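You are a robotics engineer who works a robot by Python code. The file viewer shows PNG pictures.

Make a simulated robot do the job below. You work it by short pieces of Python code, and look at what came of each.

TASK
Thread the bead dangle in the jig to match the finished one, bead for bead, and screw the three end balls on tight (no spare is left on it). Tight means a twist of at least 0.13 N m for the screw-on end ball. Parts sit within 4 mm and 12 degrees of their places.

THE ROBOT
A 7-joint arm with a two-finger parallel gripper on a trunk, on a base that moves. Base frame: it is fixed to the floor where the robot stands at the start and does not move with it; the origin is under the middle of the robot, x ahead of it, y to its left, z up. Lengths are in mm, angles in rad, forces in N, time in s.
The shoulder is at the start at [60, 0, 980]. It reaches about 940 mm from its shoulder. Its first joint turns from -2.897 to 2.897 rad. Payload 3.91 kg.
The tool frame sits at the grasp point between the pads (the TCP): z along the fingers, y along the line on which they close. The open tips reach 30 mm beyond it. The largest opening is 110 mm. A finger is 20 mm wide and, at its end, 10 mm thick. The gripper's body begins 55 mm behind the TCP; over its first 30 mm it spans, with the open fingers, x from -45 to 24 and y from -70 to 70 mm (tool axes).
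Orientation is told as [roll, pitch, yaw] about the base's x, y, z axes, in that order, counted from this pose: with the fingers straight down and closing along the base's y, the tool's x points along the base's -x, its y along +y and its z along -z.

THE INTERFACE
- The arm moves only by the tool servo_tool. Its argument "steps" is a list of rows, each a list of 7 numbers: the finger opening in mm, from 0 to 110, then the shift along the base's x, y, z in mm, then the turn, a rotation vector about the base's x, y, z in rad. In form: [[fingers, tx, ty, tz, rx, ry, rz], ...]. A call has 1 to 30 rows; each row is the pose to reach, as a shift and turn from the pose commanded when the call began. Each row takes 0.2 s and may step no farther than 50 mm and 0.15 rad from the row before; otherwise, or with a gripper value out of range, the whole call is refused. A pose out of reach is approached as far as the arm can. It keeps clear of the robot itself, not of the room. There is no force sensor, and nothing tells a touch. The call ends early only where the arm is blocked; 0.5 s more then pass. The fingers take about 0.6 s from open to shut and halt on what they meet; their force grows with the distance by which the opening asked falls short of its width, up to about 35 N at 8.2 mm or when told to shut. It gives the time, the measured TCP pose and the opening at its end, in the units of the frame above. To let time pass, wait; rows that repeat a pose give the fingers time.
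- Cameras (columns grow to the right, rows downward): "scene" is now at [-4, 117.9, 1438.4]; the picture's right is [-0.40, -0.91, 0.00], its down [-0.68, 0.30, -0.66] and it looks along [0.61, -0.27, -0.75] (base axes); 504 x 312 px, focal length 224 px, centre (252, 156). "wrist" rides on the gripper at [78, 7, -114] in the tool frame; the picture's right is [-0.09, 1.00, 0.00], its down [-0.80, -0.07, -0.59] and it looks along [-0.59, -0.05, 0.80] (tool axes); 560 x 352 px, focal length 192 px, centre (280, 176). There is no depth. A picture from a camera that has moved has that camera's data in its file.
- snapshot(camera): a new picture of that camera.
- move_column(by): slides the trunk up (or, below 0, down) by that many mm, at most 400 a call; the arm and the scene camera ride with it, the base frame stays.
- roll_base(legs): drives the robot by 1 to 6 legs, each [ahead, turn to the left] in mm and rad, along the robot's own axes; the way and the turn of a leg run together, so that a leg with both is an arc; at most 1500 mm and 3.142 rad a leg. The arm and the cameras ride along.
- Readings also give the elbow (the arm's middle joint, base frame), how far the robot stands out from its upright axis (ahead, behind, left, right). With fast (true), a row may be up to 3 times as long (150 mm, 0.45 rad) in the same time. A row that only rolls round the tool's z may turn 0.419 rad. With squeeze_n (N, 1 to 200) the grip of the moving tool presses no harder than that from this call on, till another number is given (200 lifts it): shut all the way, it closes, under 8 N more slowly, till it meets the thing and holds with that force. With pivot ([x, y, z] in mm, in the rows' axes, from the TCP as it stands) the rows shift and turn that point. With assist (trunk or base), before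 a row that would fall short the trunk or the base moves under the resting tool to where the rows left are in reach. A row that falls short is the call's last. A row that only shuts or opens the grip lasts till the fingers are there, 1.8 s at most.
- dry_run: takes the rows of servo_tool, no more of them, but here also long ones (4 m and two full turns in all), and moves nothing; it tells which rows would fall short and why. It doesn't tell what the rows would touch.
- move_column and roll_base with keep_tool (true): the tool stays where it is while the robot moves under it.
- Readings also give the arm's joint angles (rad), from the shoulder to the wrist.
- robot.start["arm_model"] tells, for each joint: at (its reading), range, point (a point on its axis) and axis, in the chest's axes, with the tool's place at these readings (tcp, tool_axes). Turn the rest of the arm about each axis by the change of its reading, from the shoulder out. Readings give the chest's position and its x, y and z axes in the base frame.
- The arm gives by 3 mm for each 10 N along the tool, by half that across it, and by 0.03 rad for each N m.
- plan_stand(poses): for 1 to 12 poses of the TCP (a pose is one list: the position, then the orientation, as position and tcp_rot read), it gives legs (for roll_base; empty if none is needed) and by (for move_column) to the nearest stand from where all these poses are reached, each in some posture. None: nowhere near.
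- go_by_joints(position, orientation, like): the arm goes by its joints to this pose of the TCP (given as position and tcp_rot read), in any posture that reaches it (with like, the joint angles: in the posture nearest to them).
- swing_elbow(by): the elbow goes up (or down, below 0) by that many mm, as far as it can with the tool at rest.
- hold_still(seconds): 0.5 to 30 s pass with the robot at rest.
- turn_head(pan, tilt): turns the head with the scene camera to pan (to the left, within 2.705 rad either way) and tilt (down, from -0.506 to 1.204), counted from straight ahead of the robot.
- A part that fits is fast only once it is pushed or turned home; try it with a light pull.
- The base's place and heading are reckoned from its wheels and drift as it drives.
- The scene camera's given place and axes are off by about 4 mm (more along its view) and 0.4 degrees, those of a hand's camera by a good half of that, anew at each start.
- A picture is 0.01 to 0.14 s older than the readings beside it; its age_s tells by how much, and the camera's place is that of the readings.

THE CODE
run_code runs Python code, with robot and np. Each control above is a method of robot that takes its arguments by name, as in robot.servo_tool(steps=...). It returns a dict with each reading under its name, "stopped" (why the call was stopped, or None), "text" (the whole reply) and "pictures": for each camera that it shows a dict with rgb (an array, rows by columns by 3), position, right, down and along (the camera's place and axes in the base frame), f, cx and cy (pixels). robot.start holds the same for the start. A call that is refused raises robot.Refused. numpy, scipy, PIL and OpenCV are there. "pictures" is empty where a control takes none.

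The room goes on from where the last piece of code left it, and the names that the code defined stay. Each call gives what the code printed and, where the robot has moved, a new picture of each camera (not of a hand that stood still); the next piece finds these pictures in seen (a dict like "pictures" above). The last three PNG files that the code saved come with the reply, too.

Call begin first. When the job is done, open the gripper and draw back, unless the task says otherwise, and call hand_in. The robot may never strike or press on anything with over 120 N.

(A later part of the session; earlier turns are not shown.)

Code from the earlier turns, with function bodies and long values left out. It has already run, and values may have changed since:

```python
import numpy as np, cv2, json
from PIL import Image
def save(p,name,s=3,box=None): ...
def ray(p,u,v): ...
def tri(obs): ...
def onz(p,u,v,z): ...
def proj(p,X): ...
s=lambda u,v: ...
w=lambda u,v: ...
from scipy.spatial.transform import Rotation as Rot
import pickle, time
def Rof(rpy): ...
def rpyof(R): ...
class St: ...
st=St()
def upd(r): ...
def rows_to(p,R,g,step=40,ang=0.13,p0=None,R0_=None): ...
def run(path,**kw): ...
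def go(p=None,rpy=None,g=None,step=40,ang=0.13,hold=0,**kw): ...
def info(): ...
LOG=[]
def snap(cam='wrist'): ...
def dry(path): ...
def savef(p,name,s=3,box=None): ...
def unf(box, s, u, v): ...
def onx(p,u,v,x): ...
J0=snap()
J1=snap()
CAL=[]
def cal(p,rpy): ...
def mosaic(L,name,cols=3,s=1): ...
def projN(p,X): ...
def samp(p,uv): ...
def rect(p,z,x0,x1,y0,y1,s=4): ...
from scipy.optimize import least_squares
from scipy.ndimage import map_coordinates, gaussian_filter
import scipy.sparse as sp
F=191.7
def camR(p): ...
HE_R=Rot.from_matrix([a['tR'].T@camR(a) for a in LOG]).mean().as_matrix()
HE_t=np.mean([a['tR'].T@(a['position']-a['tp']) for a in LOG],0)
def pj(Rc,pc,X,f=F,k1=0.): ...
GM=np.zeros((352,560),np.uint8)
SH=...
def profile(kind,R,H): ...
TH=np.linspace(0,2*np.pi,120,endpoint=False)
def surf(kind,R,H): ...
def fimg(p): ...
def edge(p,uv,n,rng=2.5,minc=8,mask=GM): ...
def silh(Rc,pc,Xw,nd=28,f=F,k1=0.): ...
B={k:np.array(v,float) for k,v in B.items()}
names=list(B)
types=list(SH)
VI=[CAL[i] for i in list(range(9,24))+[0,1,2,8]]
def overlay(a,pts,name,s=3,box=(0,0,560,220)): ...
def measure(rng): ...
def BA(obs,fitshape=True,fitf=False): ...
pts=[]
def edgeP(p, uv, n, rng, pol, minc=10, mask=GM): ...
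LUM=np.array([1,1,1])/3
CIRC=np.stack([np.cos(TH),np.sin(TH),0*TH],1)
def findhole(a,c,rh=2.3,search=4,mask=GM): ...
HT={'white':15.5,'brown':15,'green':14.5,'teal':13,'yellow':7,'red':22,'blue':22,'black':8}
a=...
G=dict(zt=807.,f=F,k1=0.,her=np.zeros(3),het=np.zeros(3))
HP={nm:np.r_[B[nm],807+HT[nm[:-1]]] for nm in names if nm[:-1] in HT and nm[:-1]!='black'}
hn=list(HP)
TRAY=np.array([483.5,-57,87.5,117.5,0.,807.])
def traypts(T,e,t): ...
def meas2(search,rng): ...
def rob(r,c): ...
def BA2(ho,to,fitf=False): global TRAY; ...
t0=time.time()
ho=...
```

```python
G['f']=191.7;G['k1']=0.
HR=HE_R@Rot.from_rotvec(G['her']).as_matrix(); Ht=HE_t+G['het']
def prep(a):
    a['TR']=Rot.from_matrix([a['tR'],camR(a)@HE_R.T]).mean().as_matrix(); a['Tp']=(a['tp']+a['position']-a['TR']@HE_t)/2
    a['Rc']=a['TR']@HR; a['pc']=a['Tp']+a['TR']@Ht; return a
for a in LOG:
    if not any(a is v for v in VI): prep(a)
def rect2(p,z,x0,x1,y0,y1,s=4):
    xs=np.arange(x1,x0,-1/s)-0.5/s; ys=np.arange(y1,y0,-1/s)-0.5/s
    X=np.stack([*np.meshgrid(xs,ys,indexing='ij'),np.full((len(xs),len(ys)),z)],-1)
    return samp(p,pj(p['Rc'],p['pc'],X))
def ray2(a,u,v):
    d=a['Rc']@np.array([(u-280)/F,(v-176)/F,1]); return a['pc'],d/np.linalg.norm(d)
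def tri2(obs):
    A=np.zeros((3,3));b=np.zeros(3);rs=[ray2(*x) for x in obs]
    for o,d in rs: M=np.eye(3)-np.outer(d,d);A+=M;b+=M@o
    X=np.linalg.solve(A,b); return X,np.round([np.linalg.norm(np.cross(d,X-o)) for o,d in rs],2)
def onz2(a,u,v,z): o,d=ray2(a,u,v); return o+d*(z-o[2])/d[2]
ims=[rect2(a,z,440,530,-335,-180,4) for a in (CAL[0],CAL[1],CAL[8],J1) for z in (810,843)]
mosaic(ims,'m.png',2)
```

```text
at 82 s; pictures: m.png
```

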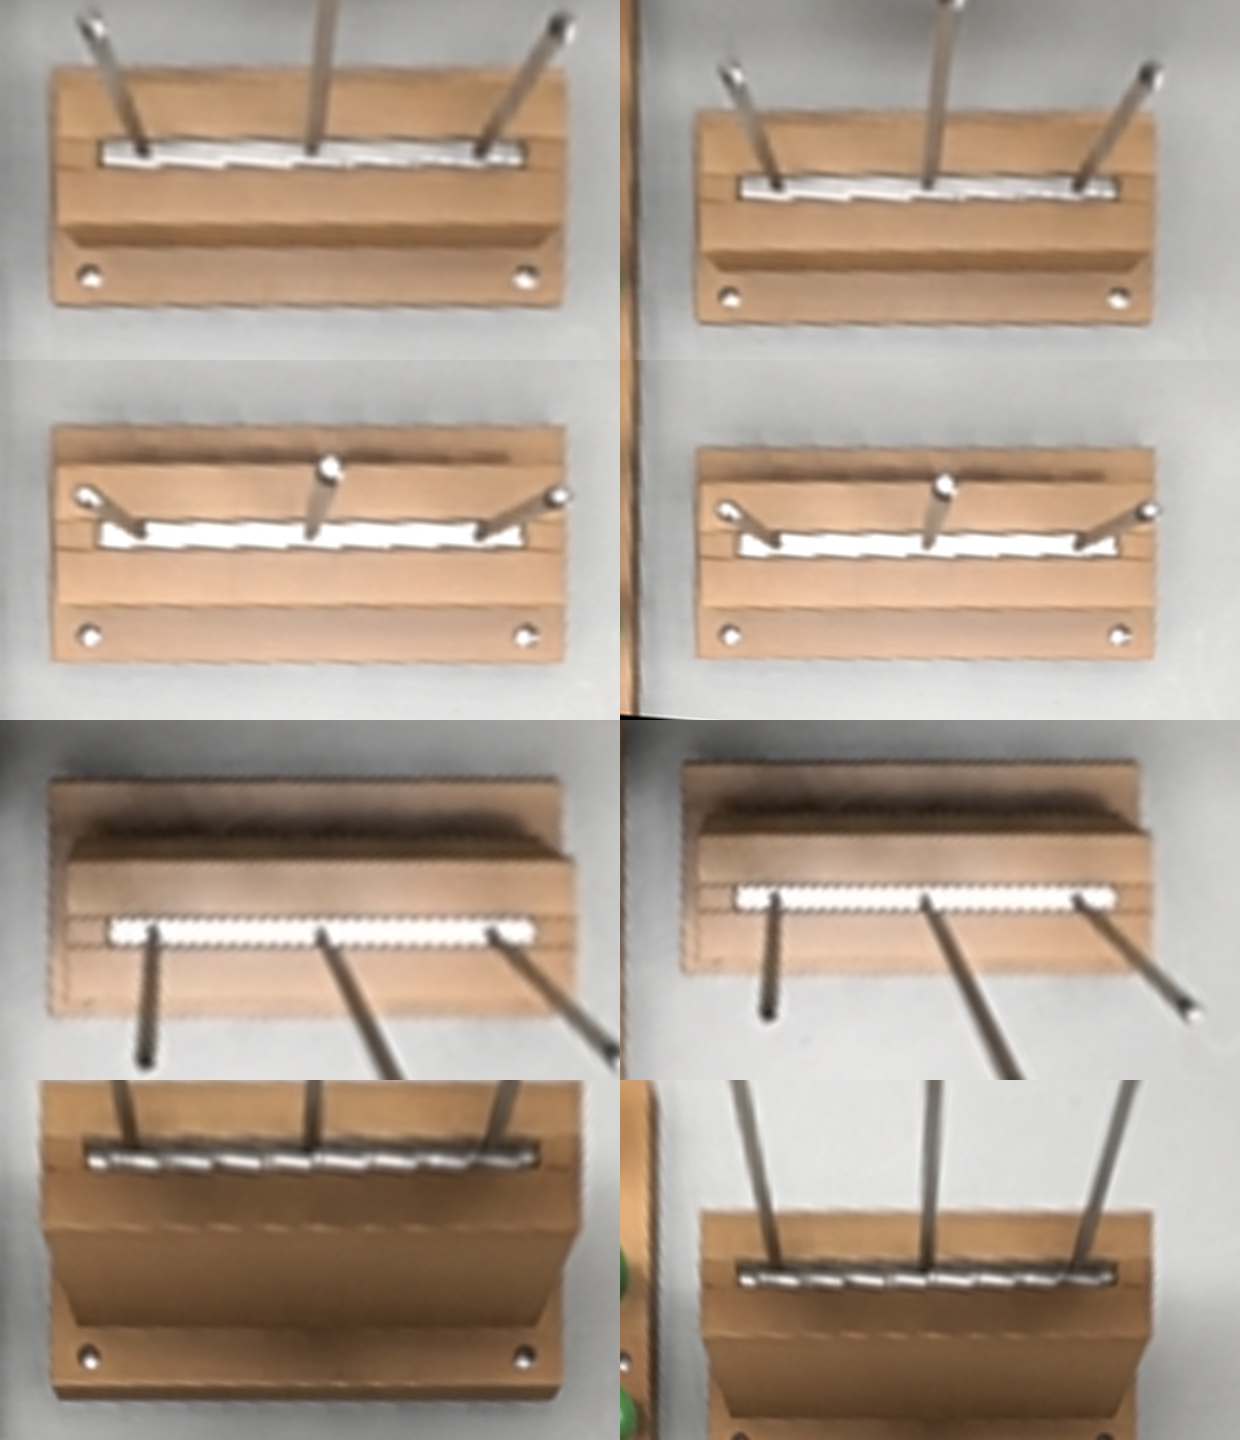

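```python
# jig params: cx,cy,yaw(0.01rad), plate hx,hy,ztop,zbot, block hx,hy,ztop
JIG=np.array([484,-257,0,29.5,64,811,805,15.5,57,846.])
PIN=np.array([[484,-219,0,0],[484,-257,0,0],[484,-295,0,0]],float) # x,y at z=900, slopes (0.01)
PTOP=np.array([925,958,925.])
def jigpts(J,part,e,t,top):
    hx=np.where(part==0,J[3],J[7]); hy=np.where(part==0,J[4],J[8]); z=np.where(part==0,np.where(top==1,J[5],J[6]),J[9])
    c,s=np.cos(J[2]/100),np.sin(J[2]/100); lx=np.where(e<2,np.where(e==0,1,-1)*hx,t*hx); ly=np.where(e<2,t*hy,np.where(e==2,1,-1)*hy)
    return np.stack([J[0]+c*lx-s*ly,J[1]+s*lx+c*ly,z+0*lx],-1)
def hitbox(o,X,lo,hi):
    d=X-o; d=np.where(abs(d)<1e-9,1e-9,d); t1=(lo-o)/d; t2=(hi-o)/d
    return np.minimum(t1,t2).max(-1)<np.maximum(t1,t2).min(-1)
def jboxes(J,m=0):
    return [(np.array([J[0]-J[3]-m,J[1]-J[4]-m,J[6]]),np.array([J[0]+J[3]+m,J[1]+J[4]+m,J[5]+m])),(np.array([J[0]-J[7]-m,J[1]-J[8]-m,J[5]]),np.array([J[0]+J[7]+m,J[1]+J[8]+m,J[9]+m]))]
OUT=np.array([[1,0,0],[-1,0,0],[0,1,0],[0,-1,0]])
def PJ(a,X): return pj(a['Rc'],a['pc'],X)
def meas_jig(a,rng,mask=GM):
    o=[]; bx=jboxes(JIG,2.5)
    for part in (0,1):
        for e in range(4):
            N=8 if e>=2 else 18; t=np.linspace(-.93,.93,N); E=np.full(N,e); Pp=np.full(N,part)
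            X=jigpts(JIG,Pp,E,t,np.ones(N)); dd=(a['pc']-X[0])@OUT[e]; top=1
            if dd>0:
                if part==1: continue
                top=0; X=jigpts(JIG,Pp,E,t,np.zeros(N))
            if (((X-a['pc'])@a['Rc'])[:,2]<30).any(): continue
            vis=~hitbox(a['pc'],X,*bx[1-part])
            uv=PJ(a,X); d=PJ(a,jigpts(JIG,Pp,E,t+.01,np.full(N,top)))-uv; n=np.c_[-d[:,1],d[:,0]]; n/=np.linalg.norm(n,axis=1)[:,None]
            n*=np.sign(((PJ(a,X+OUT[e])-uv)*n).sum(1))[:,None]
            q,ok,g=edgeP(a,uv,n,rng,[-.5,0,1],12,mask)
            for j in np.where(ok&vis)[0]: o.append((part,e,t[j],top,*q[j],*n[j]))
    return np.array(o).reshape(-1,8)
def pinpts(PN,i,z): return np.stack([PN[i,0]+PN[i,2]*(z-900)/100,PN[i,1]+PN[i,3]*(z-900)/100,z],-1)
PLOW=np.array([850.,850,850])
def meas_pins(a,rng,mask=GM,zmax=None):
    o=[]; im=fimg(a)
    for i in range(3):
        z=np.arange(PLOW[i]+4,PTOP[i]-7,3.)
        if zmax is not None: z=z[z<zmax[i]]
        if len(z)==0: continue
        I=np.full(len(z),i); X=pinpts(PIN,I,z); dep=((X-a['pc'])@a['Rc'])[:,2]
        if (dep<30).any(): continue
        uv=PJ(a,X); d=PJ(a,pinpts(PIN,I,z+1))-uv; L=np.linalg.norm(d,axis=1); n=np.c_[-d[:,1],d[:,0]]/L[:,None]
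        v=X-a['pc']; side=np.cross(v,[0,0,1]); side/=np.linalg.norm(side,axis=1)[:,None]; hw=abs(((PJ(a,X+1.5*side)-uv)*n).sum(1))
        s=np.arange(-rng,rng+.01,0.1)
        def S_(off):
            P_=uv[:,None]+(s[None,:,None]+off[:,None,None])*n[:,None]; return np.stack([map_coordinates(im[...,c],[P_[...,1]-.5,P_[...,0]-.5],order=1,mode='nearest') for c in range(3)],-1)
        g1=(S_(hw+.6)-S_(hw-.6))@LUM; g2=(S_(-hw-.6)-S_(-hw+.6))@LUM; sc=np.sqrt(np.maximum(g1,0)*np.maximum(g2,0)); k=sc.argmax(1); pk=sc.max(1)
        w=np.maximum(sc-0.5*pk[:,None],0); off=(w*s).sum(1)/np.maximum(w.sum(1),1e-9)
        ok=(pk>12)&(k>0)&(k<len(s)-1)&(L>0.2)&(uv[:,0]>6)&(uv[:,0]<554)&(uv[:,1]>6)&(uv[:,1]<215)
        ok&=mask[np.clip(uv[:,1].astype(int),0,351),np.clip(uv[:,0].astype(int),0,559)]==0
        for j in range(3):
            if j!=i:
                zz=np.arange(846,PTOP[j],1.); u2=PJ(a,pinpts(PIN,np.full(len(zz),j),zz)); ok&=np.linalg.norm(uv[:,None]-u2[None],axis=2).min(1)>2*hw+2.5
        for j in np.where(ok)[0]: o.append((i,z[j],*(uv[j]+off[j]*n[j]),*n[j]))
    return np.array(o).reshape(-1,6)
GONE=set()
def meas_holes(a,search,mask=GM):
    o=[]
    for nm in hn:
        if nm in GONE or ((HP[nm]-a['pc'])@a['Rc'])[2]<40: continue
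        r=findhole(a,HP[nm],search=search,mask=mask)
        if r is not None and r[2]<0.3: o.append((*HP[nm],*r[0]))
    return np.array(o).reshape(-1,5)
def meas_tray(a,rng,mask=GM):
    o=[]
    for e in range(4):
        t=np.linspace(-.96,.96,24); E=np.full(24,e); X=traypts(TRAY,E,t)
        if (a['pc']-X[0])@OUT[e]>3: continue
        uv=PJ(a,X); d=PJ(a,traypts(TRAY,E,t+.01))-uv; n=np.c_[-d[:,1],d[:,0]]; n/=np.linalg.norm(n,axis=1)[:,None]
        n*=np.sign(((PJ(a,X+OUT[e])-uv)*n).sum(1))[:,None]
        q,ok,g=edgeP(a,uv,n,rng,[0,0,1],20,mask); ok&=((X-a['pc'])@a['Rc'])[:,2]>40
        for j in np.where(ok)[0]: o.append((*X[j],*q[j],*n[j]))
    return np.array(o).reshape(-1,7)
def meas_all(a,rng,mask=GM,zmax=None): return dict(j=meas_jig(a,rng,mask),p=meas_pins(a,rng,mask,zmax),h=meas_holes(a,rng,mask),t=meas_tray(a,rng,mask))
def resid(a,m,Rc,pc,J,PN,parts=False):
    j,p,h,t=m['j'],m['p'],m['h'],m['t']
    e1=((pj(Rc,pc,jigpts(J,j[:,0],j[:,1],j[:,2],j[:,3]))-j[:,4:6])*j[:,6:8]).sum(1)
    e2=((pj(Rc,pc,pinpts(PN,p[:,0].astype(int),p[:,1]))-p[:,2:4])*p[:,4:6]).sum(1)
    e3=(pj(Rc,pc,h[:,:3])-h[:,3:5]).ravel(); e4=((pj(Rc,pc,t[:,:3])-t[:,3:5])*t[:,5:7]).sum(1)
    Rt=Rc@HR.T; er=Rot.from_matrix(Rt@a['TR'].T).as_rotvec(); ep=pc-Rt@Ht-a['Tp']
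    if parts: return e1,e2,e3,e4,er,ep
    return np.r_[rob(e1,.3)/.5,rob(e2,.3)/.35,rob(e3,.3)/.15,rob(e4,.3)/.4,er/0.0007,ep/0.5]
JV=CAL[:9]+[J0,J1]+[CAL[i] for i in (17,18,19,20)]
def BAj(rng):
    global JIG,PIN
    ms=[meas_all(a,rng) for a in JV]; nv=len(JV); x0=np.r_[np.zeros(nv*6),JIG,PIN.ravel()]
    def un(x): v=x[:nv*6].reshape(-1,6); return [(a['Rc']@Rot.from_rotvec(v[i,:3]/100).as_matrix(),a['pc']+v[i,3:]) for i,a in enumerate(JV)],x[nv*6:nv*6+10],x[nv*6+10:].reshape(3,4)
    def fun(x):
        ps,J,PN=un(x); return np.concatenate([resid(a,m,*p,J,PN) for a,m,p in zip(JV,ms,ps)]+[(J-JIG)*0.1,PN[:,2:].ravel()])
    s=least_squares(fun,x0,max_nfev=8); ps,JIG,PIN=un(s.x)
    for a,p in zip(JV,ps): a['Rc'],a['pc']=p
    print(JIG,PIN.ravel()); return ms
for rng in (3,2,1.5): ms=BAj(rng)
for a,m in zip(JV,ms):
    e=resid(a,m,a['Rc'],a['pc'],JIG,PIN,True); print([ (len(x),round(float(np.median(abs(x))),2) if len(x) else 0) for x in e[:4]],e[4]*1000,e[5])
```

```text
[ 484.44 -256.94   -0.04   30.14   65.07  806.56  799.43   16.18   57.94  838.5 ] [ 484.32 -218.92   -0.3     0.25  484.39 -257.      0.14    0.04  484.38 -295.      0.22   -0.18]
[ 484.39 -256.94   -0.09   30.25   65.12  806.32  801.5    15.57   57.68  839.02] [ 484.3  -218.91   -0.3     0.23  484.37 -256.96    0.16    0.05  484.35 -294.93    0.26   -0.17]
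[ 484.39 -256.94   -0.08   30.25   65.11  806.28  801.52   15.56   57.69  839.04] [ 484.31 -218.92   -0.29    0.22  484.37 -256.96    0.16    0.05  484.35 -294.94    0.25   -0.18]
[(39, 0.12), (68, 0.17), (38, 0.06), (45, 0.09)] [-0.36 -0.3   0.08] [ 0.55 -0.22  0.26]
[(42, 0.1), (11, 0.14), (30, 0.05), (36, 0.07)] [-0.12 -0.16 -0.68] [ 0.2   0.34 -0.18]
[(52, 0.08), (48, 0.09), (14, 0.05), (22, 0.06)] [0.38 0.03 0.12] [-0.68 -0.26  0.53]
[(54, 0.11), (43, 0.18), (6, 0.03), (7, 0.09)] [ 0.06 -0.05 -0.1 ] [-0.16 -0.22 -0.07]
[(56, 0.1), (42, 0.06), (4, 0.03), (2, 0.27)] [0.17 0.03 0.16] [ 0.09  0.22 -0.24]
[(55, 0.14), (51, 0.07), (6, 0.05), (22, 0.22)] [ 0.02 -0.36 -0.13] [-0.16 -0.1   0.06]
[(54, 0.13), (64, 0.04), (0, 0), (0, 0)] [-0.49 -0.03  0.02] [ 0.26 -1.27  0.01]
[(53, 0.13), (69, 0.05), (4, 0.06), (11, 0.28)] [-0.17 -0.09  0.05] [ 0.32 -0.23 -0.29]
[(43, 0.1), (77, 0.04), (16, 0.08), (31, 0.11)] [-0.5  -0.12  0.22] [-0.02 -0.1  -0.72]
[(53, 0.07), (73, 0.06), (30, 0.08), (34, 0.09)] [-0.7   0.21  0.82] [-0.29  0.43 -0.48]
[(52, 0.08), (73, 0.04), (28, 0.09), (30, 0.15)] [-0.64  0.33  0.39] [-0.47 -0.13 -0.59]
[(28, 0.15), (1, 0.12), (30, 0.07), (67, 0.08)] [-0.01  0.05 -0.05] [ 0.52 -0.17 -0.17]
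[(43, 0.09), (29, 0.07), (28, 0.05), (54, 0.08)] [-0.54  0.02  0.36] [-0.16 -0.58 -0.  ]
[(37, 0.12), (29, 0.05), (30, 0.08), (52, 0.06)] [-0.06  0.13 -0.12] [ 0.93 -0.91  0.06]
[(23, 0.08), (15, 0.05), (34, 0.07), (71, 0.09)] [-0.32  0.09  0.29] [-0.38 -0.5  -0.02]
at 82 s; pictures: none, as the robot has not moved
```

```python
PIN=np.array([[484.35,-218.93,0,0],[484.37,-256.95,0,0],[484.37,-294.95,0,0]]); PLOW=np.array([839.,839,839])
def pinview(a,i,z0,z1,s=12,w=7):
    c=np.r_[PIN[i,:2],0]; v=c-a['pc']; side=np.cross(v,[0,0,1]); side/=np.linalg.norm(side)
    zs=np.arange(z1,z0,-1/s)-.5/s; ws=np.arange(-w,w,1/s)+.5/s
    X=c+zs[:,None,None]*np.array([0,0,1.])+ws[None,:,None]*side
    im=samp(a,PJ(a,X))
    for z in range(int(np.ceil(z0/5)*5),int(z1),5):
        y=int((z1-z)*s); cv2.line(im,(0,y),(12,y),(255,0,0),1); cv2.putText(im,str(z),(12,y+4),0,0.4,(255,0,0),1)
    return im
mosaic([pinview(a,i,z,z+35) for a in (J1,J0) for i,z in ((0,895),(1,930),(2,895))]+[pinview(a,i,z,z+35) for a in (LOG[0].copy() and prep(LOG[0]),CAL[19]) for i,z in ((0,895),(1,930),(2,895))],'m.png',6)
FI={}
for g in (110,80,50,20,0):
    go(g=g,hold=3); FI[g]=prep(snap()); print(g,st.w)
mosaic([FI[g]['rgb'][110:215,160:420] for g in (110,80,50,20,0)],'m2.png',2,3)
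```

```text
110 109.9
80 80.1
50 50.1
20 20.2
0 0.0
at 88 s; pictures: scene, wrist, m.png, m2.png
```

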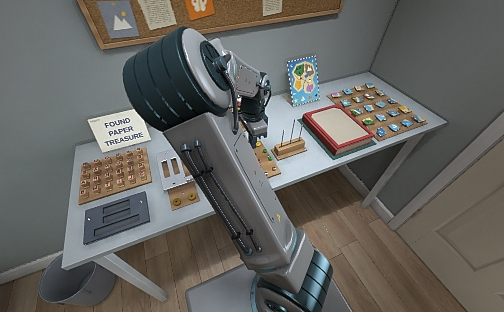

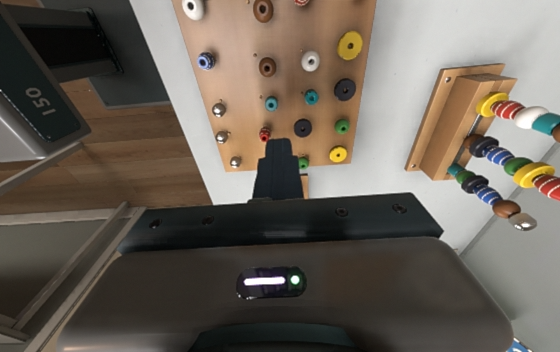

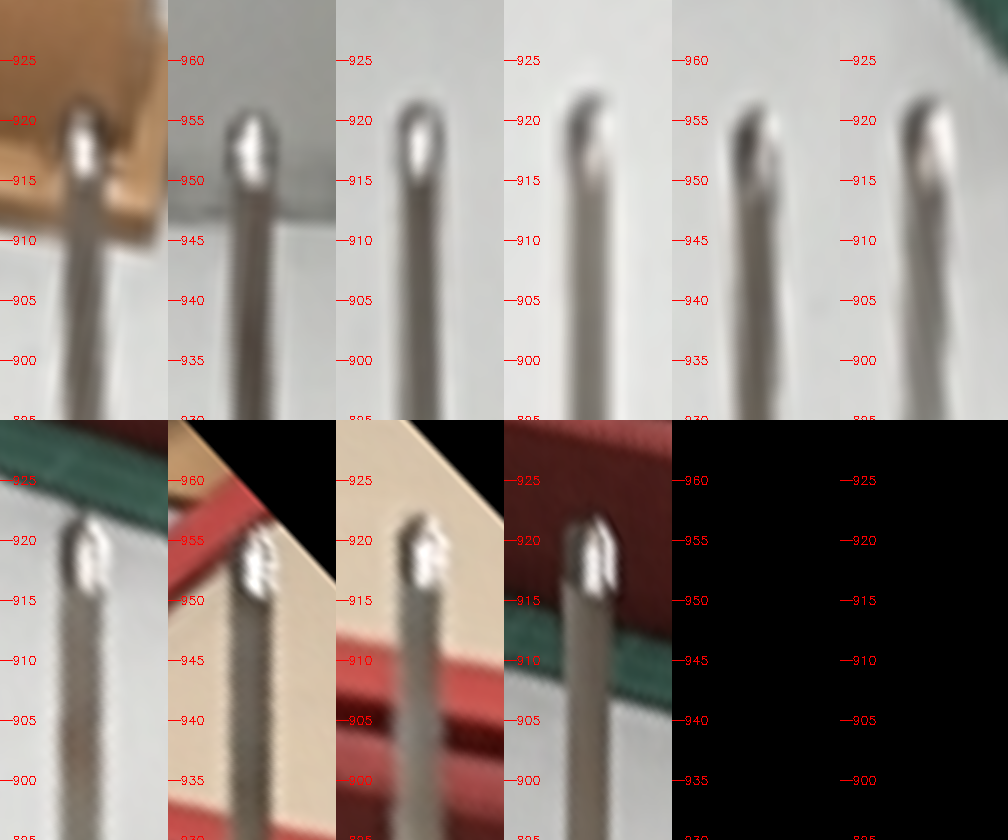

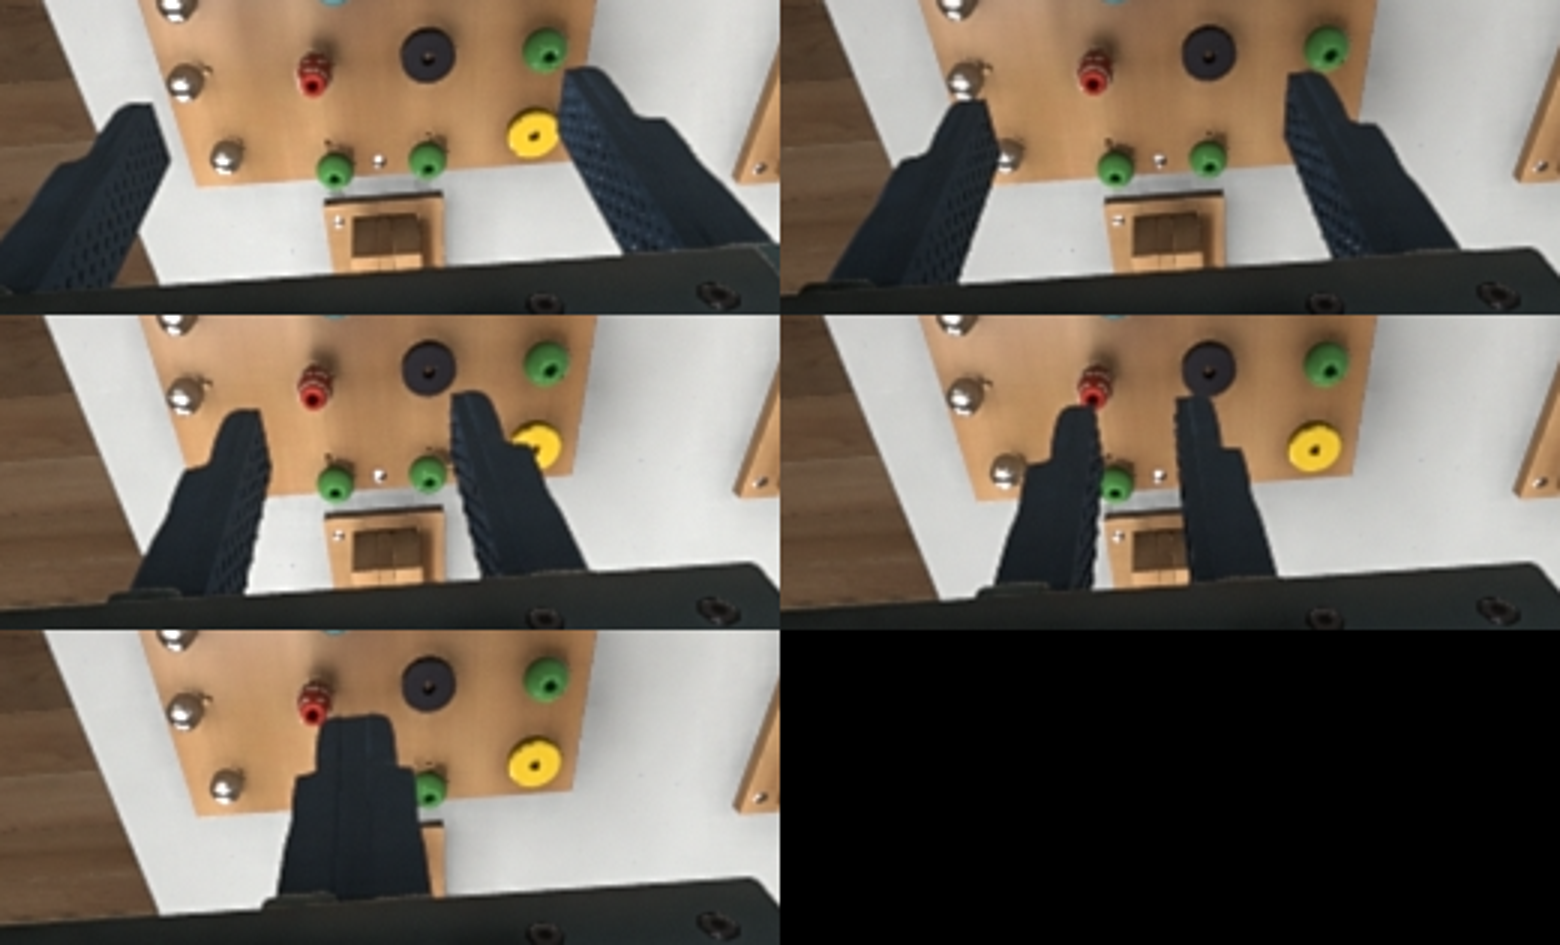

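```python
PTOP=np.array([921.5,955.7,921.5])
def PT(X): return pj(HR,Ht,np.array(X,float))
def rayT(u,v): d=HR@np.array([(u-280)/F,(v-176)/F,1]); return Ht,d/np.linalg.norm(d)
ims=[]
for g in (110,50):
    a=FI[g]; w=g/2
    pts=[(PT([[x,s*(w+t),z] for x in (-10,10) for s in (-1,1) for t in (0,10) for z in (30,)]),(255,0,0)),(PT([[x,s*(w+t),z] for x in (-10,10) for s in (-1,1) for t in (0,) for z in (20,10,0,-10,-20,-30)]),(0,255,0))]
    ims.append(overlay(a,pts,None,7,(160,115,400,210)))
save(np.vstack(ims),'m.png',1)
```

```text
at 88 s; pictures: m.png
```

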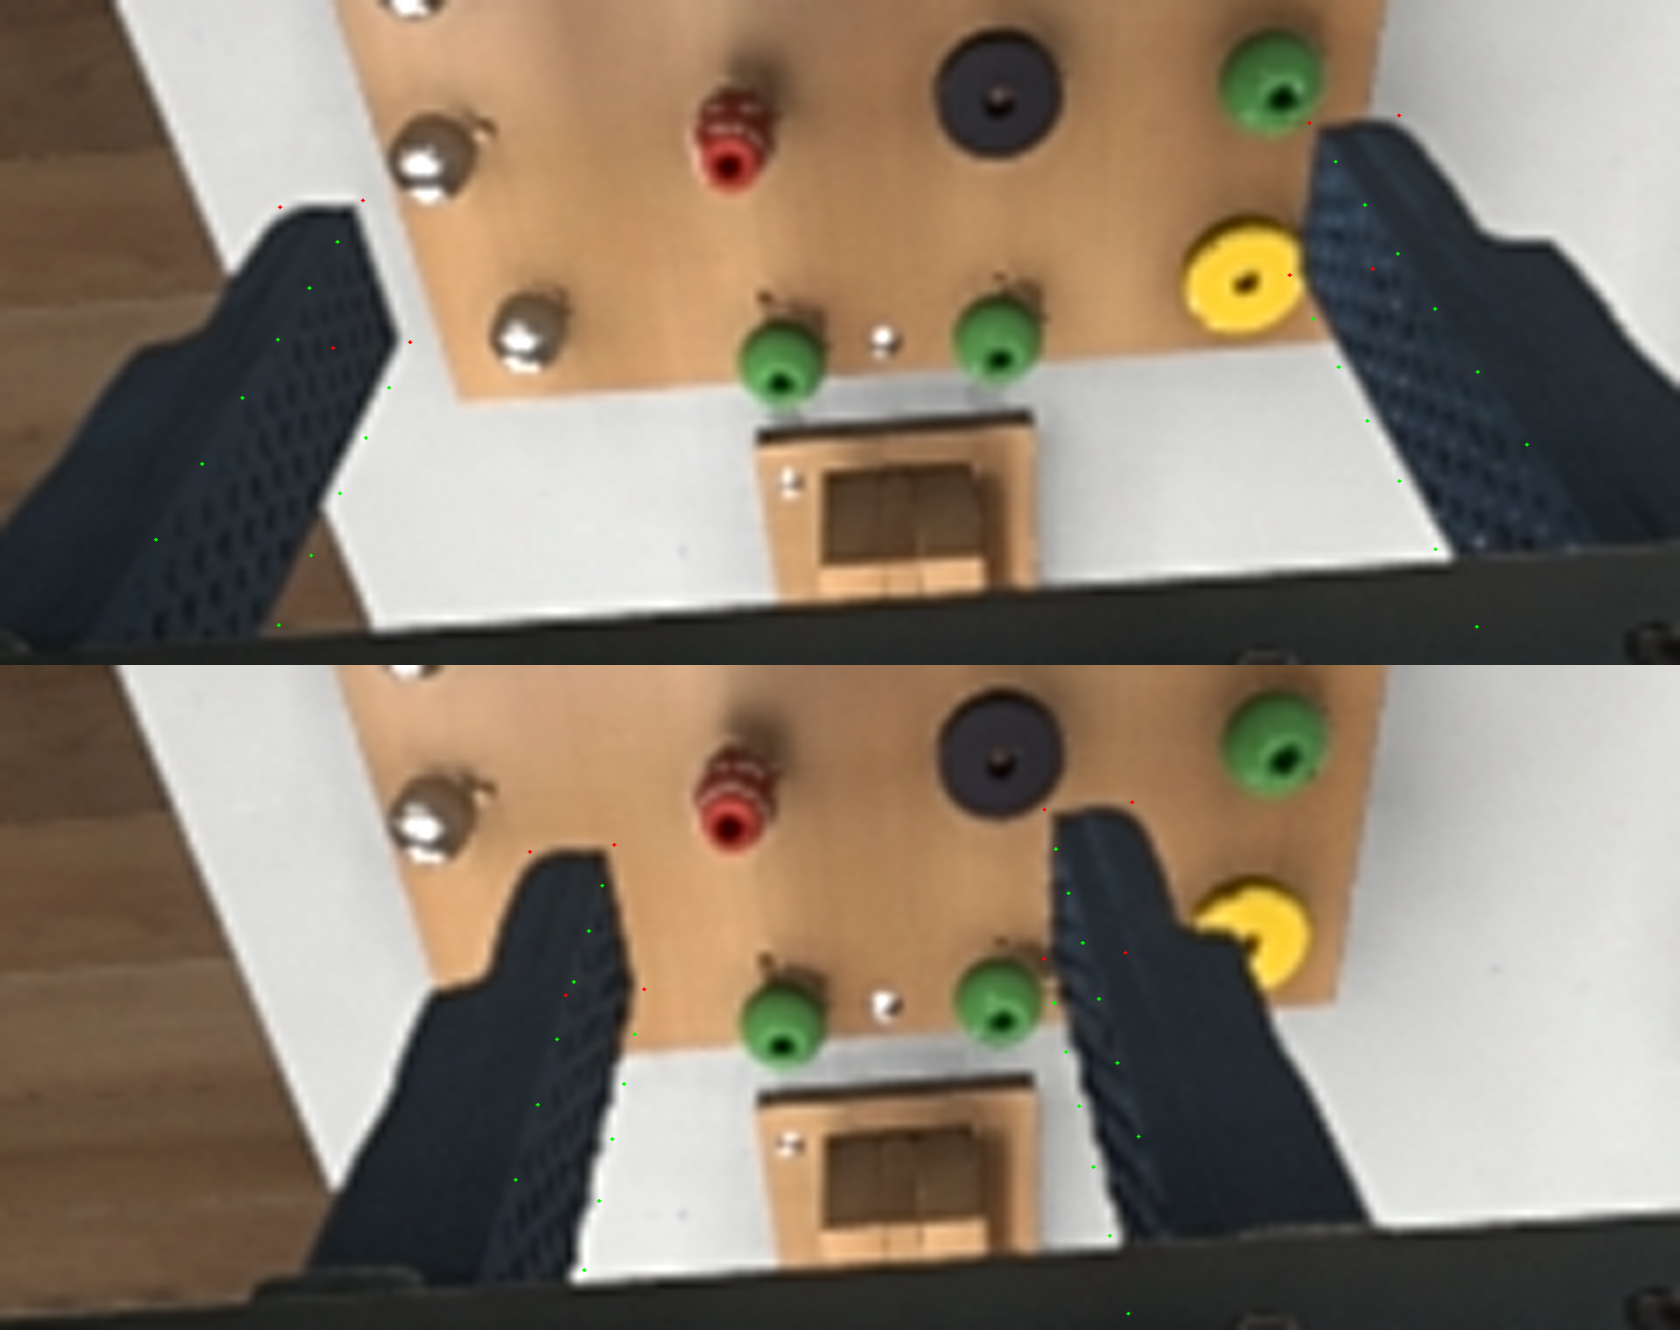

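```python
def gmask(w,held=None):
    m=np.zeros((352,560),np.uint8)
    cv2.fillPoly(m,[np.array([(0,352),(50,335),(95,255),(112,240),(135,203),(430,188),(448,232),(475,260),(520,340),(520,352)])],1)
    for s in (-1,1):
        for (t,z0,z1) in ((11,31,0),(18,7,-55)):
            uv=PT([[x,s*(w/2+tt),z] for x in (-11,11) for tt in (0,t) for z in (z0,z1)])
            cv2.fillConvexPoly(m,cv2.convexHull(np.round(uv).astype(np.int32)),1)
    if w<30 and held is not False:
        uv=PT([[x,y,z] for x in (-12,12) for y in (-w/2-1,w/2+1) for z in (42,5)])
        if held: cv2.fillConvexPoly(m,cv2.convexHull(np.round(uv).astype(np.int32)),1)
    return cv2.dilate(m,np.ones((5,5),np.uint8))
st.held=None
def locate(a,verbose=False):
    prep(a); mask=gmask(a['w'],bool(st.held)); a['mask']=mask
    for rng in (3,1.5):
        m=meas_all(a,rng,mask); R_,p_=a['Rc'],a['pc']
        f=lambda x: resid(a,m,R_@Rot.from_rotvec(x[:3]/100).as_matrix(),p_+x[3:],JIG,PIN)
        s=least_squares(f,np.zeros(6),max_nfev=15); a['Rc']=R_@Rot.from_rotvec(s.x[:3]/100).as_matrix(); a['pc']=p_+s.x[3:]
    a['VR']=a['Rc']@HR.T; a['Vp']=a['pc']-a['VR']@Ht; a['tip']=a['Vp']+a['VR']@[0,0,25]; a['m']=m
    e=resid(a,m,a['Rc'],a['pc'],JIG,PIN,True); a['q']=[(len(x),round(float(np.median(abs(x))),2) if len(x) else 0) for x in e[:4]]
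    if verbose: print('cmd',st.p,'vis-cmd',a['Vp']-st.p,'tip err',a['tip']-st.p-st.R@[0,0,25],'rot',Rot.from_matrix(a['VR']@st.R.T).as_rotvec()*1000,a['q'])
    return a
def look(v=False): return locate(snap(),v)
go([480,-150,1000],[0,0,-1.05],g=26)
go([484.35,-218.9,1000]); go([484.35,-218.9,965],step=15,hold=2)
a=look(True); upd(robot.hold_still(seconds=1)); a=look(True)
for d in ([0.5,0,0],[0.5,0,0],[0.5,0,0],[-0.5,0,0],[-0.5,0,0],[-0.5,0,0],[0,0.5,0],[0,0.5,0],[0,-0.5,0],[0,-0.5,0],[0,0,-3],[0,0,-5],[0,0,-10],[0,0,10]):
    go(st.p+d,hold=2); a=look(True)
overlay(a,[(a['m']['j'][:,4:6],(255,0,0)),(a['m']['p'][:,2:4],(0,255,0)),(a['m']['h'][:,3:5],(255,0,255)),(a['m']['t'][:,3:5],(0,0,255))],'w.png',3);
```

```text
cmd [ 484.35 -218.9   965.  ] vis-cmd [-1.04  0.5   0.31] tip err [-0.95  0.51  0.31] rot [ 0.53 -3.57 -5.11] [(45, 0.11), (11, 0.52), (8, 0.05), (26, 0.1)]
cmd [ 484.35 -218.9   965.  ] vis-cmd [-1.01  0.58  0.59] tip err [-0.92  0.59  0.59] rot [ 0.45 -3.62 -4.8 ] [(45, 0.12), (13, 0.4), (8, 0.04), (27, 0.09)]
cmd [ 484.85 -218.9   965.  ] vis-cmd [-1.51  0.59  0.59] tip err [-1.43  0.6   0.59] rot [ 0.45 -3.57 -4.77] [(45, 0.12), (12, 0.5), (8, 0.05), (29, 0.11)]
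cmd [ 485.35 -218.9   965.  ] vis-cmd [-1.03  0.04  0.36] tip err [-0.93  0.06  0.36] rot [ 0.73 -3.93 -4.79] [(45, 0.13), (14, 0.42), (8, 0.08), (27, 0.17)]
cmd [ 485.85 -218.9   965.  ] vis-cmd [-0.04  0.65  0.26] tip err [0.06 0.66 0.26] rot [ 0.34 -3.94 -4.77] [(44, 0.11), (6, 0.62), (8, 0.06), (25, 0.1)]
cmd [ 485.35 -218.9   965.  ] vis-cmd [0.37 0.67 0.2 ] tip err [0.47 0.68 0.2 ] rot [ 0.39 -4.   -4.78] [(44, 0.13), (9, 0.55), (8, 0.04), (28, 0.13)]
cmd [ 484.85 -218.9   965.  ] vis-cmd [0.9  0.64 0.19] tip err [0.99 0.65 0.19] rot [ 0.36 -3.91 -4.74] [(44, 0.13), (7, 0.65), (8, 0.06), (25, 0.13)]
cmd [ 484.35 -218.9   965.  ] vis-cmd [ 0.18  0.13 -0.4 ] tip err [ 0.25  0.14 -0.4 ] rot [ 0.67 -2.8  -4.15] [(45, 0.12), (11, 0.47), (8, 0.09), (25, 0.14)]
cmd [ 484.35 -218.4   965.  ] vis-cmd [ 0.17 -0.33  0.07] tip err [ 0.28 -0.33  0.07] rot [-0.14 -4.27 -5.1 ] [(44, 0.12), (12, 0.14), (8, 0.05), (26, 0.18)]
cmd [ 484.35 -217.9   965.  ] vis-cmd [ 0.81 -0.01  0.23] tip err [0.88 0.01 0.23] rot [ 1.17 -2.88 -4.41] [(45, 0.12), (10, 0.28), (8, 0.08), (26, 0.13)]
cmd [ 484.35 -218.4   965.  ] vis-cmd [-0.65  0.22  0.05] tip err [-0.56  0.22  0.05] rot [ 0.11 -3.49 -4.86] [(45, 0.1), (11, 0.42), (8, 0.07), (29, 0.16)]
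cmd [ 484.35 -218.9   965.  ] vis-cmd [0.35 0.23 0.31] tip err [0.44 0.23 0.31] rot [-0.04 -3.67 -4.56] [(44, 0.11), (12, 0.24), (8, 0.09), (25, 0.18)]
cmd [ 484.35 -218.9   962.  ] vis-cmd [0.33 0.31 0.53] tip err [0.42 0.32 0.53] rot [ 0.78 -3.58 -5.02] [(45, 0.13), (11, 0.38), (8, 0.04), (26, 0.14)]
cmd [ 484.35 -218.9   957.  ] vis-cmd [-0.55  0.9  -0.67] tip err [-0.46  0.91 -0.67] rot [ 0.45 -3.49 -3.98] [(44, 0.13), (6, 0.63), (8, 0.08), (28, 0.12)]
cmd [ 484.35 -218.9   947.  ] vis-cmd [ 0.82  0.6  -0.33] tip err [ 0.9   0.6  -0.33] rot [ 0.02 -3.46 -4.1 ] [(43, 0.11), (2, 1.08), (8, 0.05), (22, 0.1)]
cmd [ 484.35 -218.9   957.  ] vis-cmd [0.94 0.6  0.09] tip err [1.01 0.62 0.09] rot [ 0.59 -2.77 -4.31] [(44, 0.14), (6, 0.52), (8, 0.06), (28, 0.15)]
at 102 s; pictures: scene, wrist, w.png
```

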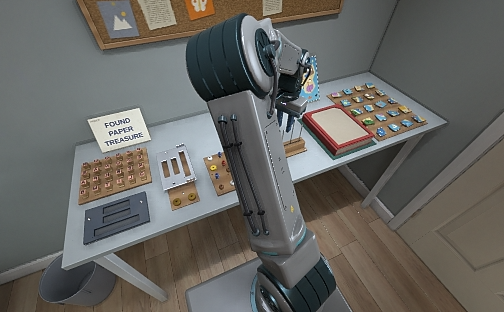

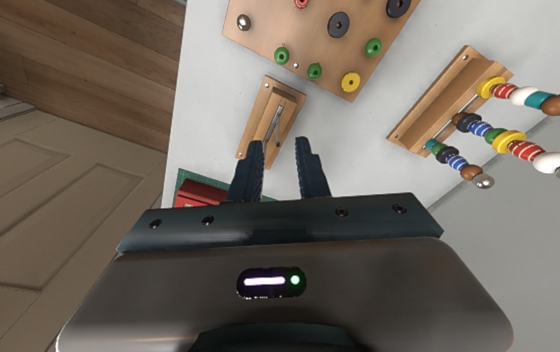

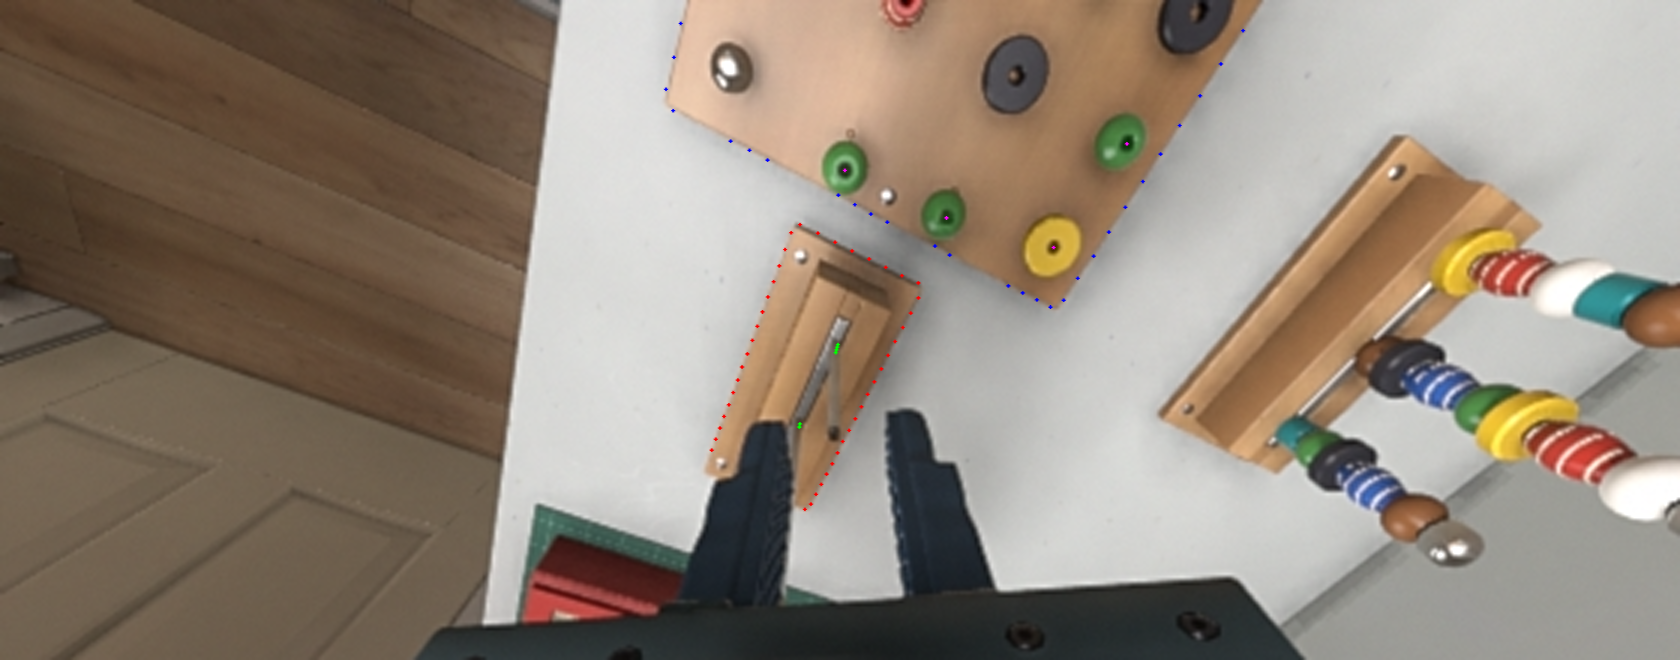

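```python
def errs(a): return a['tip']-st.p-st.R@[0,0,25]
for rep in range(2):
    go([484.35,-218.9,985],step=15,hold=1)
    go([484.35,-218.9,970],step=8,hold=2); a=look(); print('start',errs(a),st.last['joint angles'])
    for i in range(10):
        go(st.p+[0,0,-1.5],hold=2); a=look(); print(st.p[2],errs(a),a['Tp']-st.p,st.last['joint angles'],st.last['chest position'],st.last['time'])
```

```text
start [0.12 0.12 1.52] [-0.271, 0.501, -0.991, 1.792, 0.468, 1.103, 0.173]
968.5 [0.22 0.01 0.98] [0.64 0.5  1.01] [-0.269, 0.503, -0.988, 1.794, 0.471, 1.098, 0.171] [-0.6, -1.1, 979.5] 104.6
967.0 [0.21 0.1  0.33] [-0.31  0.45  0.31] [-0.281, 0.517, -1.009, 1.798, 0.492, 1.1, 0.154] [-0.5, -1.1, 980.0] 105.3
965.5 [0.25 0.06 0.57] [-0.34 -0.21  0.72] [-0.281, 0.518, -1.007, 1.799, 0.492, 1.098, 0.154] [-0.5, -1.1, 980.0] 106.0
964.0 [-0.16 -0.84 -0.43] [-0.11 -1.41 -0.18] [-0.276, 0.52, -1.005, 1.803, 0.496, 1.093, 0.148] [-0.6, -1.0, 980.0] 106.7
962.5 [ 0.23  0.14 -1.1 ] [ 0.08  0.06 -1.08] [-0.276, 0.524, -1.002, 1.806, 0.497, 1.087, 0.148] [-0.6, -1.1, 980.0] 107.4
961.0 [ 0.39  0.21 -0.82] [ 0.19  1.07 -0.95] [-0.276, 0.524, -1.0, 1.808, 0.499, 1.084, 0.148] [-0.6, -1.1, 980.0] 108.1
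959.5 [ 0.33  0.25 -0.43] [ 0.31  0.25 -0.5 ] [-0.274, 0.525, -0.998, 1.81, 0.501, 1.082, 0.147] [-0.6, -1.1, 980.0] 108.8
958.0 [ 0.43  0.14 -1.41] [ 0.4   0.   -1.97] [-0.272, 0.529, -0.997, 1.812, 0.504, 1.077, 0.145] [-0.6, -1.1, 980.0] 109.5
956.5 [ 0.83  1.1  -0.57] [ 1.29  1.07 -0.49] [-0.274, 0.529, -0.995, 1.813, 0.504, 1.075, 0.147] [-0.6, -1.1, 980.0] 110.2
955.0 [ 0.64  0.34 -0.66] [ 0.17  0.54 -1.23] [-0.271, 0.531, -0.993, 1.815, 0.506, 1.072, 0.143] [-0.6, -1.0, 980.0] 110.9
start [ 0.89  1.42 -1.07] [-0.281, 0.51, -1.002, 1.796, 0.482, 1.101, 0.166]
968.5 [ 0.57  0.45 -0.36] [ 0.41  0.37 -0.58] [-0.276, 0.511, -1.0, 1.798, 0.483, 1.098, 0.162] [-0.6, -1.0, 980.0] 113.6
967.0 [-0.37  0.81 -0.14] [-0.26  0.27 -0.14] [-0.278, 0.51, -1.0, 1.801, 0.483, 1.094, 0.161] [-0.5, -1.1, 980.0] 114.3
965.5 [-0.29  0.9   0.19] [0.21 0.72 0.4 ] [-0.278, 0.511, -0.998, 1.803, 0.485, 1.093, 0.161] [-0.6, -1.1, 980.0] 115.0
964.0 [-0.29  0.94 -0.38] [-0.61  1.26 -0.59] [-0.274, 0.513, -0.995, 1.806, 0.487, 1.087, 0.159] [-0.6, -1.1, 980.0] 115.7
962.5 [-0.4   0.81  0.27] [-0.85  0.8   0.73] [-0.274, 0.515, -0.993, 1.808, 0.489, 1.086, 0.157] [-0.6, -1.1, 980.0] 116.4
961.0 [-0.36  0.97  0.62] [0.09 1.41 1.12] [-0.272, 0.517, -0.993, 1.81, 0.49, 1.082, 0.155] [-0.5, -1.1, 980.0] 117.1
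959.5 [-0.12  0.99  0.48] [-0.56  0.71  0.11] [-0.272, 0.518, -0.991, 1.812, 0.492, 1.08, 0.155] [-0.5, -1.1, 980.0] 117.8
958.0 [-0.17  1.14 -0.44] [-0.38  1.94 -0.43] [-0.271, 0.52, -0.988, 1.813, 0.494, 1.073, 0.152] [-0.6, -1.1, 980.0] 118.5
956.5 [-0.46  0.1  -0.34] [-0.12  0.15 -0.36] [-0.267, 0.522, -0.986, 1.815, 0.497, 1.072, 0.148] [-0.5, -1.1, 980.0] 119.2
955.0 [-0.35  0.21 -0.56] [-0.49 -0.03 -0.8 ] [-0.265, 0.525, -0.983, 1.817, 0.499, 1.068, 0.148] [-0.5, -1.1, 980.0] 119.9
at 120 s; pictures: scene, wrist
```

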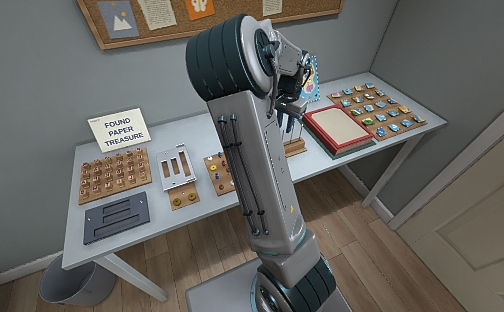

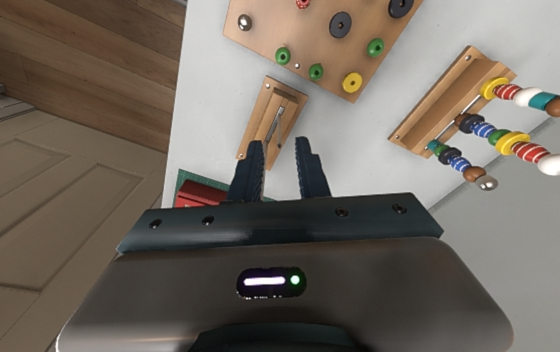

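```python
def col(by):
    r=robot.move_column(by=float(by)); upd(r); st.p=st.p+[0,0,by]
    if r.get('stopped'): print(r['text'])
    return r
go([484.35,-218.9,985],step=15,hold=2); a=look(); print('start',errs(a),st.last['joint angles'],st.last['time'])
for by in (-2,-5,-1,-10,-10,3,25):
    r=col(by); a=look(); print(by,st.p[2],errs(a),st.last['joint angles'],st.last['chest position'],st.last['time'])
print(r['text'])
go(hold=2); a=look(); print(errs(a),st.last['joint angles'],st.last['chest position'])
```

```text
start [ 0.99 -0.57 -0.47] [-0.281, 0.49, -1.007, 1.77, 0.457, 1.134, 0.182] 120.9
-2 983.0 [ 1.1  -0.64 -1.05] [-0.278, 0.492, -1.004, 1.772, 0.459, 1.129, 0.18] [-0.5, -1.1, 980.0] 121.5
-5 978.0 [ 0.69 -0.2   0.41] [-0.293, 0.497, -1.026, 1.768, 0.469, 1.141, 0.173] [-0.4, 0.6, 972.1] 122.3
-1 977.0 [ 0.94 -0.31 -0.07] [-0.291, 0.499, -1.025, 1.77, 0.469, 1.138, 0.171] [-0.3, 0.5, 972.1] 122.7
-10 967.0 [ 0.94 -0.4  -0.25] [-0.291, 0.501, -1.025, 1.772, 0.473, 1.136, 0.169] [0.8, -0.5, 964.1] 123.5
-10 957.0 [ 1.21 -0.51 -0.25] [-0.288, 0.499, -1.019, 1.772, 0.469, 1.134, 0.171] [0.6, -0.7, 955.1] 124.2
3 960.0 [ 1.12 -0.27  0.19] [-0.29, 0.496, -1.023, 1.766, 0.466, 1.141, 0.175] [0.6, -0.7, 955.2] 124.8
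25 985.0 [ 0.76  0.12 -0.93] [-0.295, 0.499, -1.028, 1.77, 0.471, 1.141, 0.171] [-0.4, 0.4, 979.2] 125.8
time: 125.8
position: [485.5, -217.9, 984.1]
tcp_rot: [0.001, 0.001, -1.054]
gripper_width: 26.1
joint angles: [-0.295, 0.499, -1.028, 1.77, 0.471, 1.141, 0.171]
elbow: [258.4, 28.9, 1304.2]
trunk travel left (down, up): [-425.0, 185.0]
robot x, y, heading: [-0.1, -0.2, 0.0]
stands out: [545.0, 250.0, 258.0, 275.0]
chest position: [-0.4, 0.4, 979.2]
chest axes: [[1.0, 0.0, -0.0001], [0.0, 1.0, 0.0], [0.0001, 0.0, 1.0]]
head pan, tilt: [-0.417, 0.843]
[ 0.82 -0.1  -0.42] [-0.295, 0.499, -1.03, 1.77, 0.469, 1.141, 0.171] [-0.4, 0.4, 979.2]
at 126 s; pictures: scene, wrist
```

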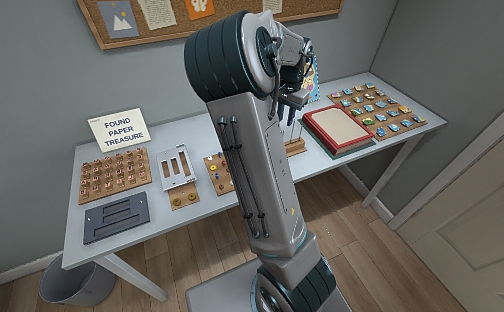

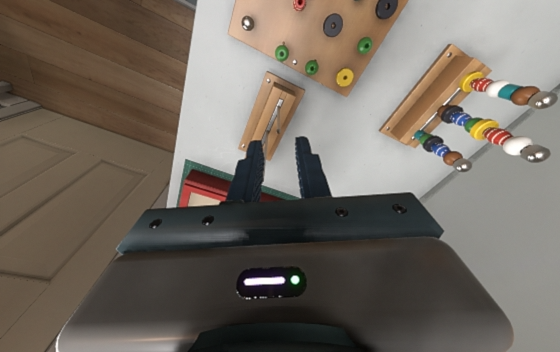

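```python
def sideview(a,xy,z0,z1,s=12,w=12,tick=5):
    c=np.r_[xy[:2],0]; v=c-a['pc']; side=np.cross(v,[0,0,1]); side/=np.linalg.norm(side)
    zs=np.arange(z1,z0,-1/s)-.5/s; ws=np.arange(-w,w,1/s)+.5/s
    X=c+zs[:,None,None]*np.array([0,0,1.])+ws[None,:,None]*side
    im=samp(a,PJ(a,X))
    for z in range(int(np.ceil(z0/tick)*tick),int(z1),tick):
        y=int((z1-z)*s); cv2.line(im,(0,y),(12,y),(255,0,0),1); cv2.putText(im,str(z),(12,y+4),0,0.4,(255,0,0),1)
    return im
go([470,-150,1000],[0,0,-0.6],g=110)
go([440,-90,960],[0,-0.3,0])
print(dry(rows_to([455,-70,862],Rof([0,-0.6,0]),110)))
go([455,-70,875],[0,-0.55,0],step=25,hold=2); a=look(True); LOW=a
savef(a,'w.png',6,(160,0,400,200))
mosaic([sideview(a,xy,800,830) for xy in ((462,-76.6),(462,-37.6),(413,-85),(407,-118.5))],'m.png',4)
```

```text
every row is in reach
cmd [455. -70. 875.] vis-cmd [ 1.16  1.07 -0.35] tip err [ 1.14  1.07 -0.36] rot [-0.86  0.81  1.76] [(42, 0.46), (30, 0.14), (28, 0.14), (45, 0.2)]
at 131 s; pictures: scene, wrist, w.png, m.png
```

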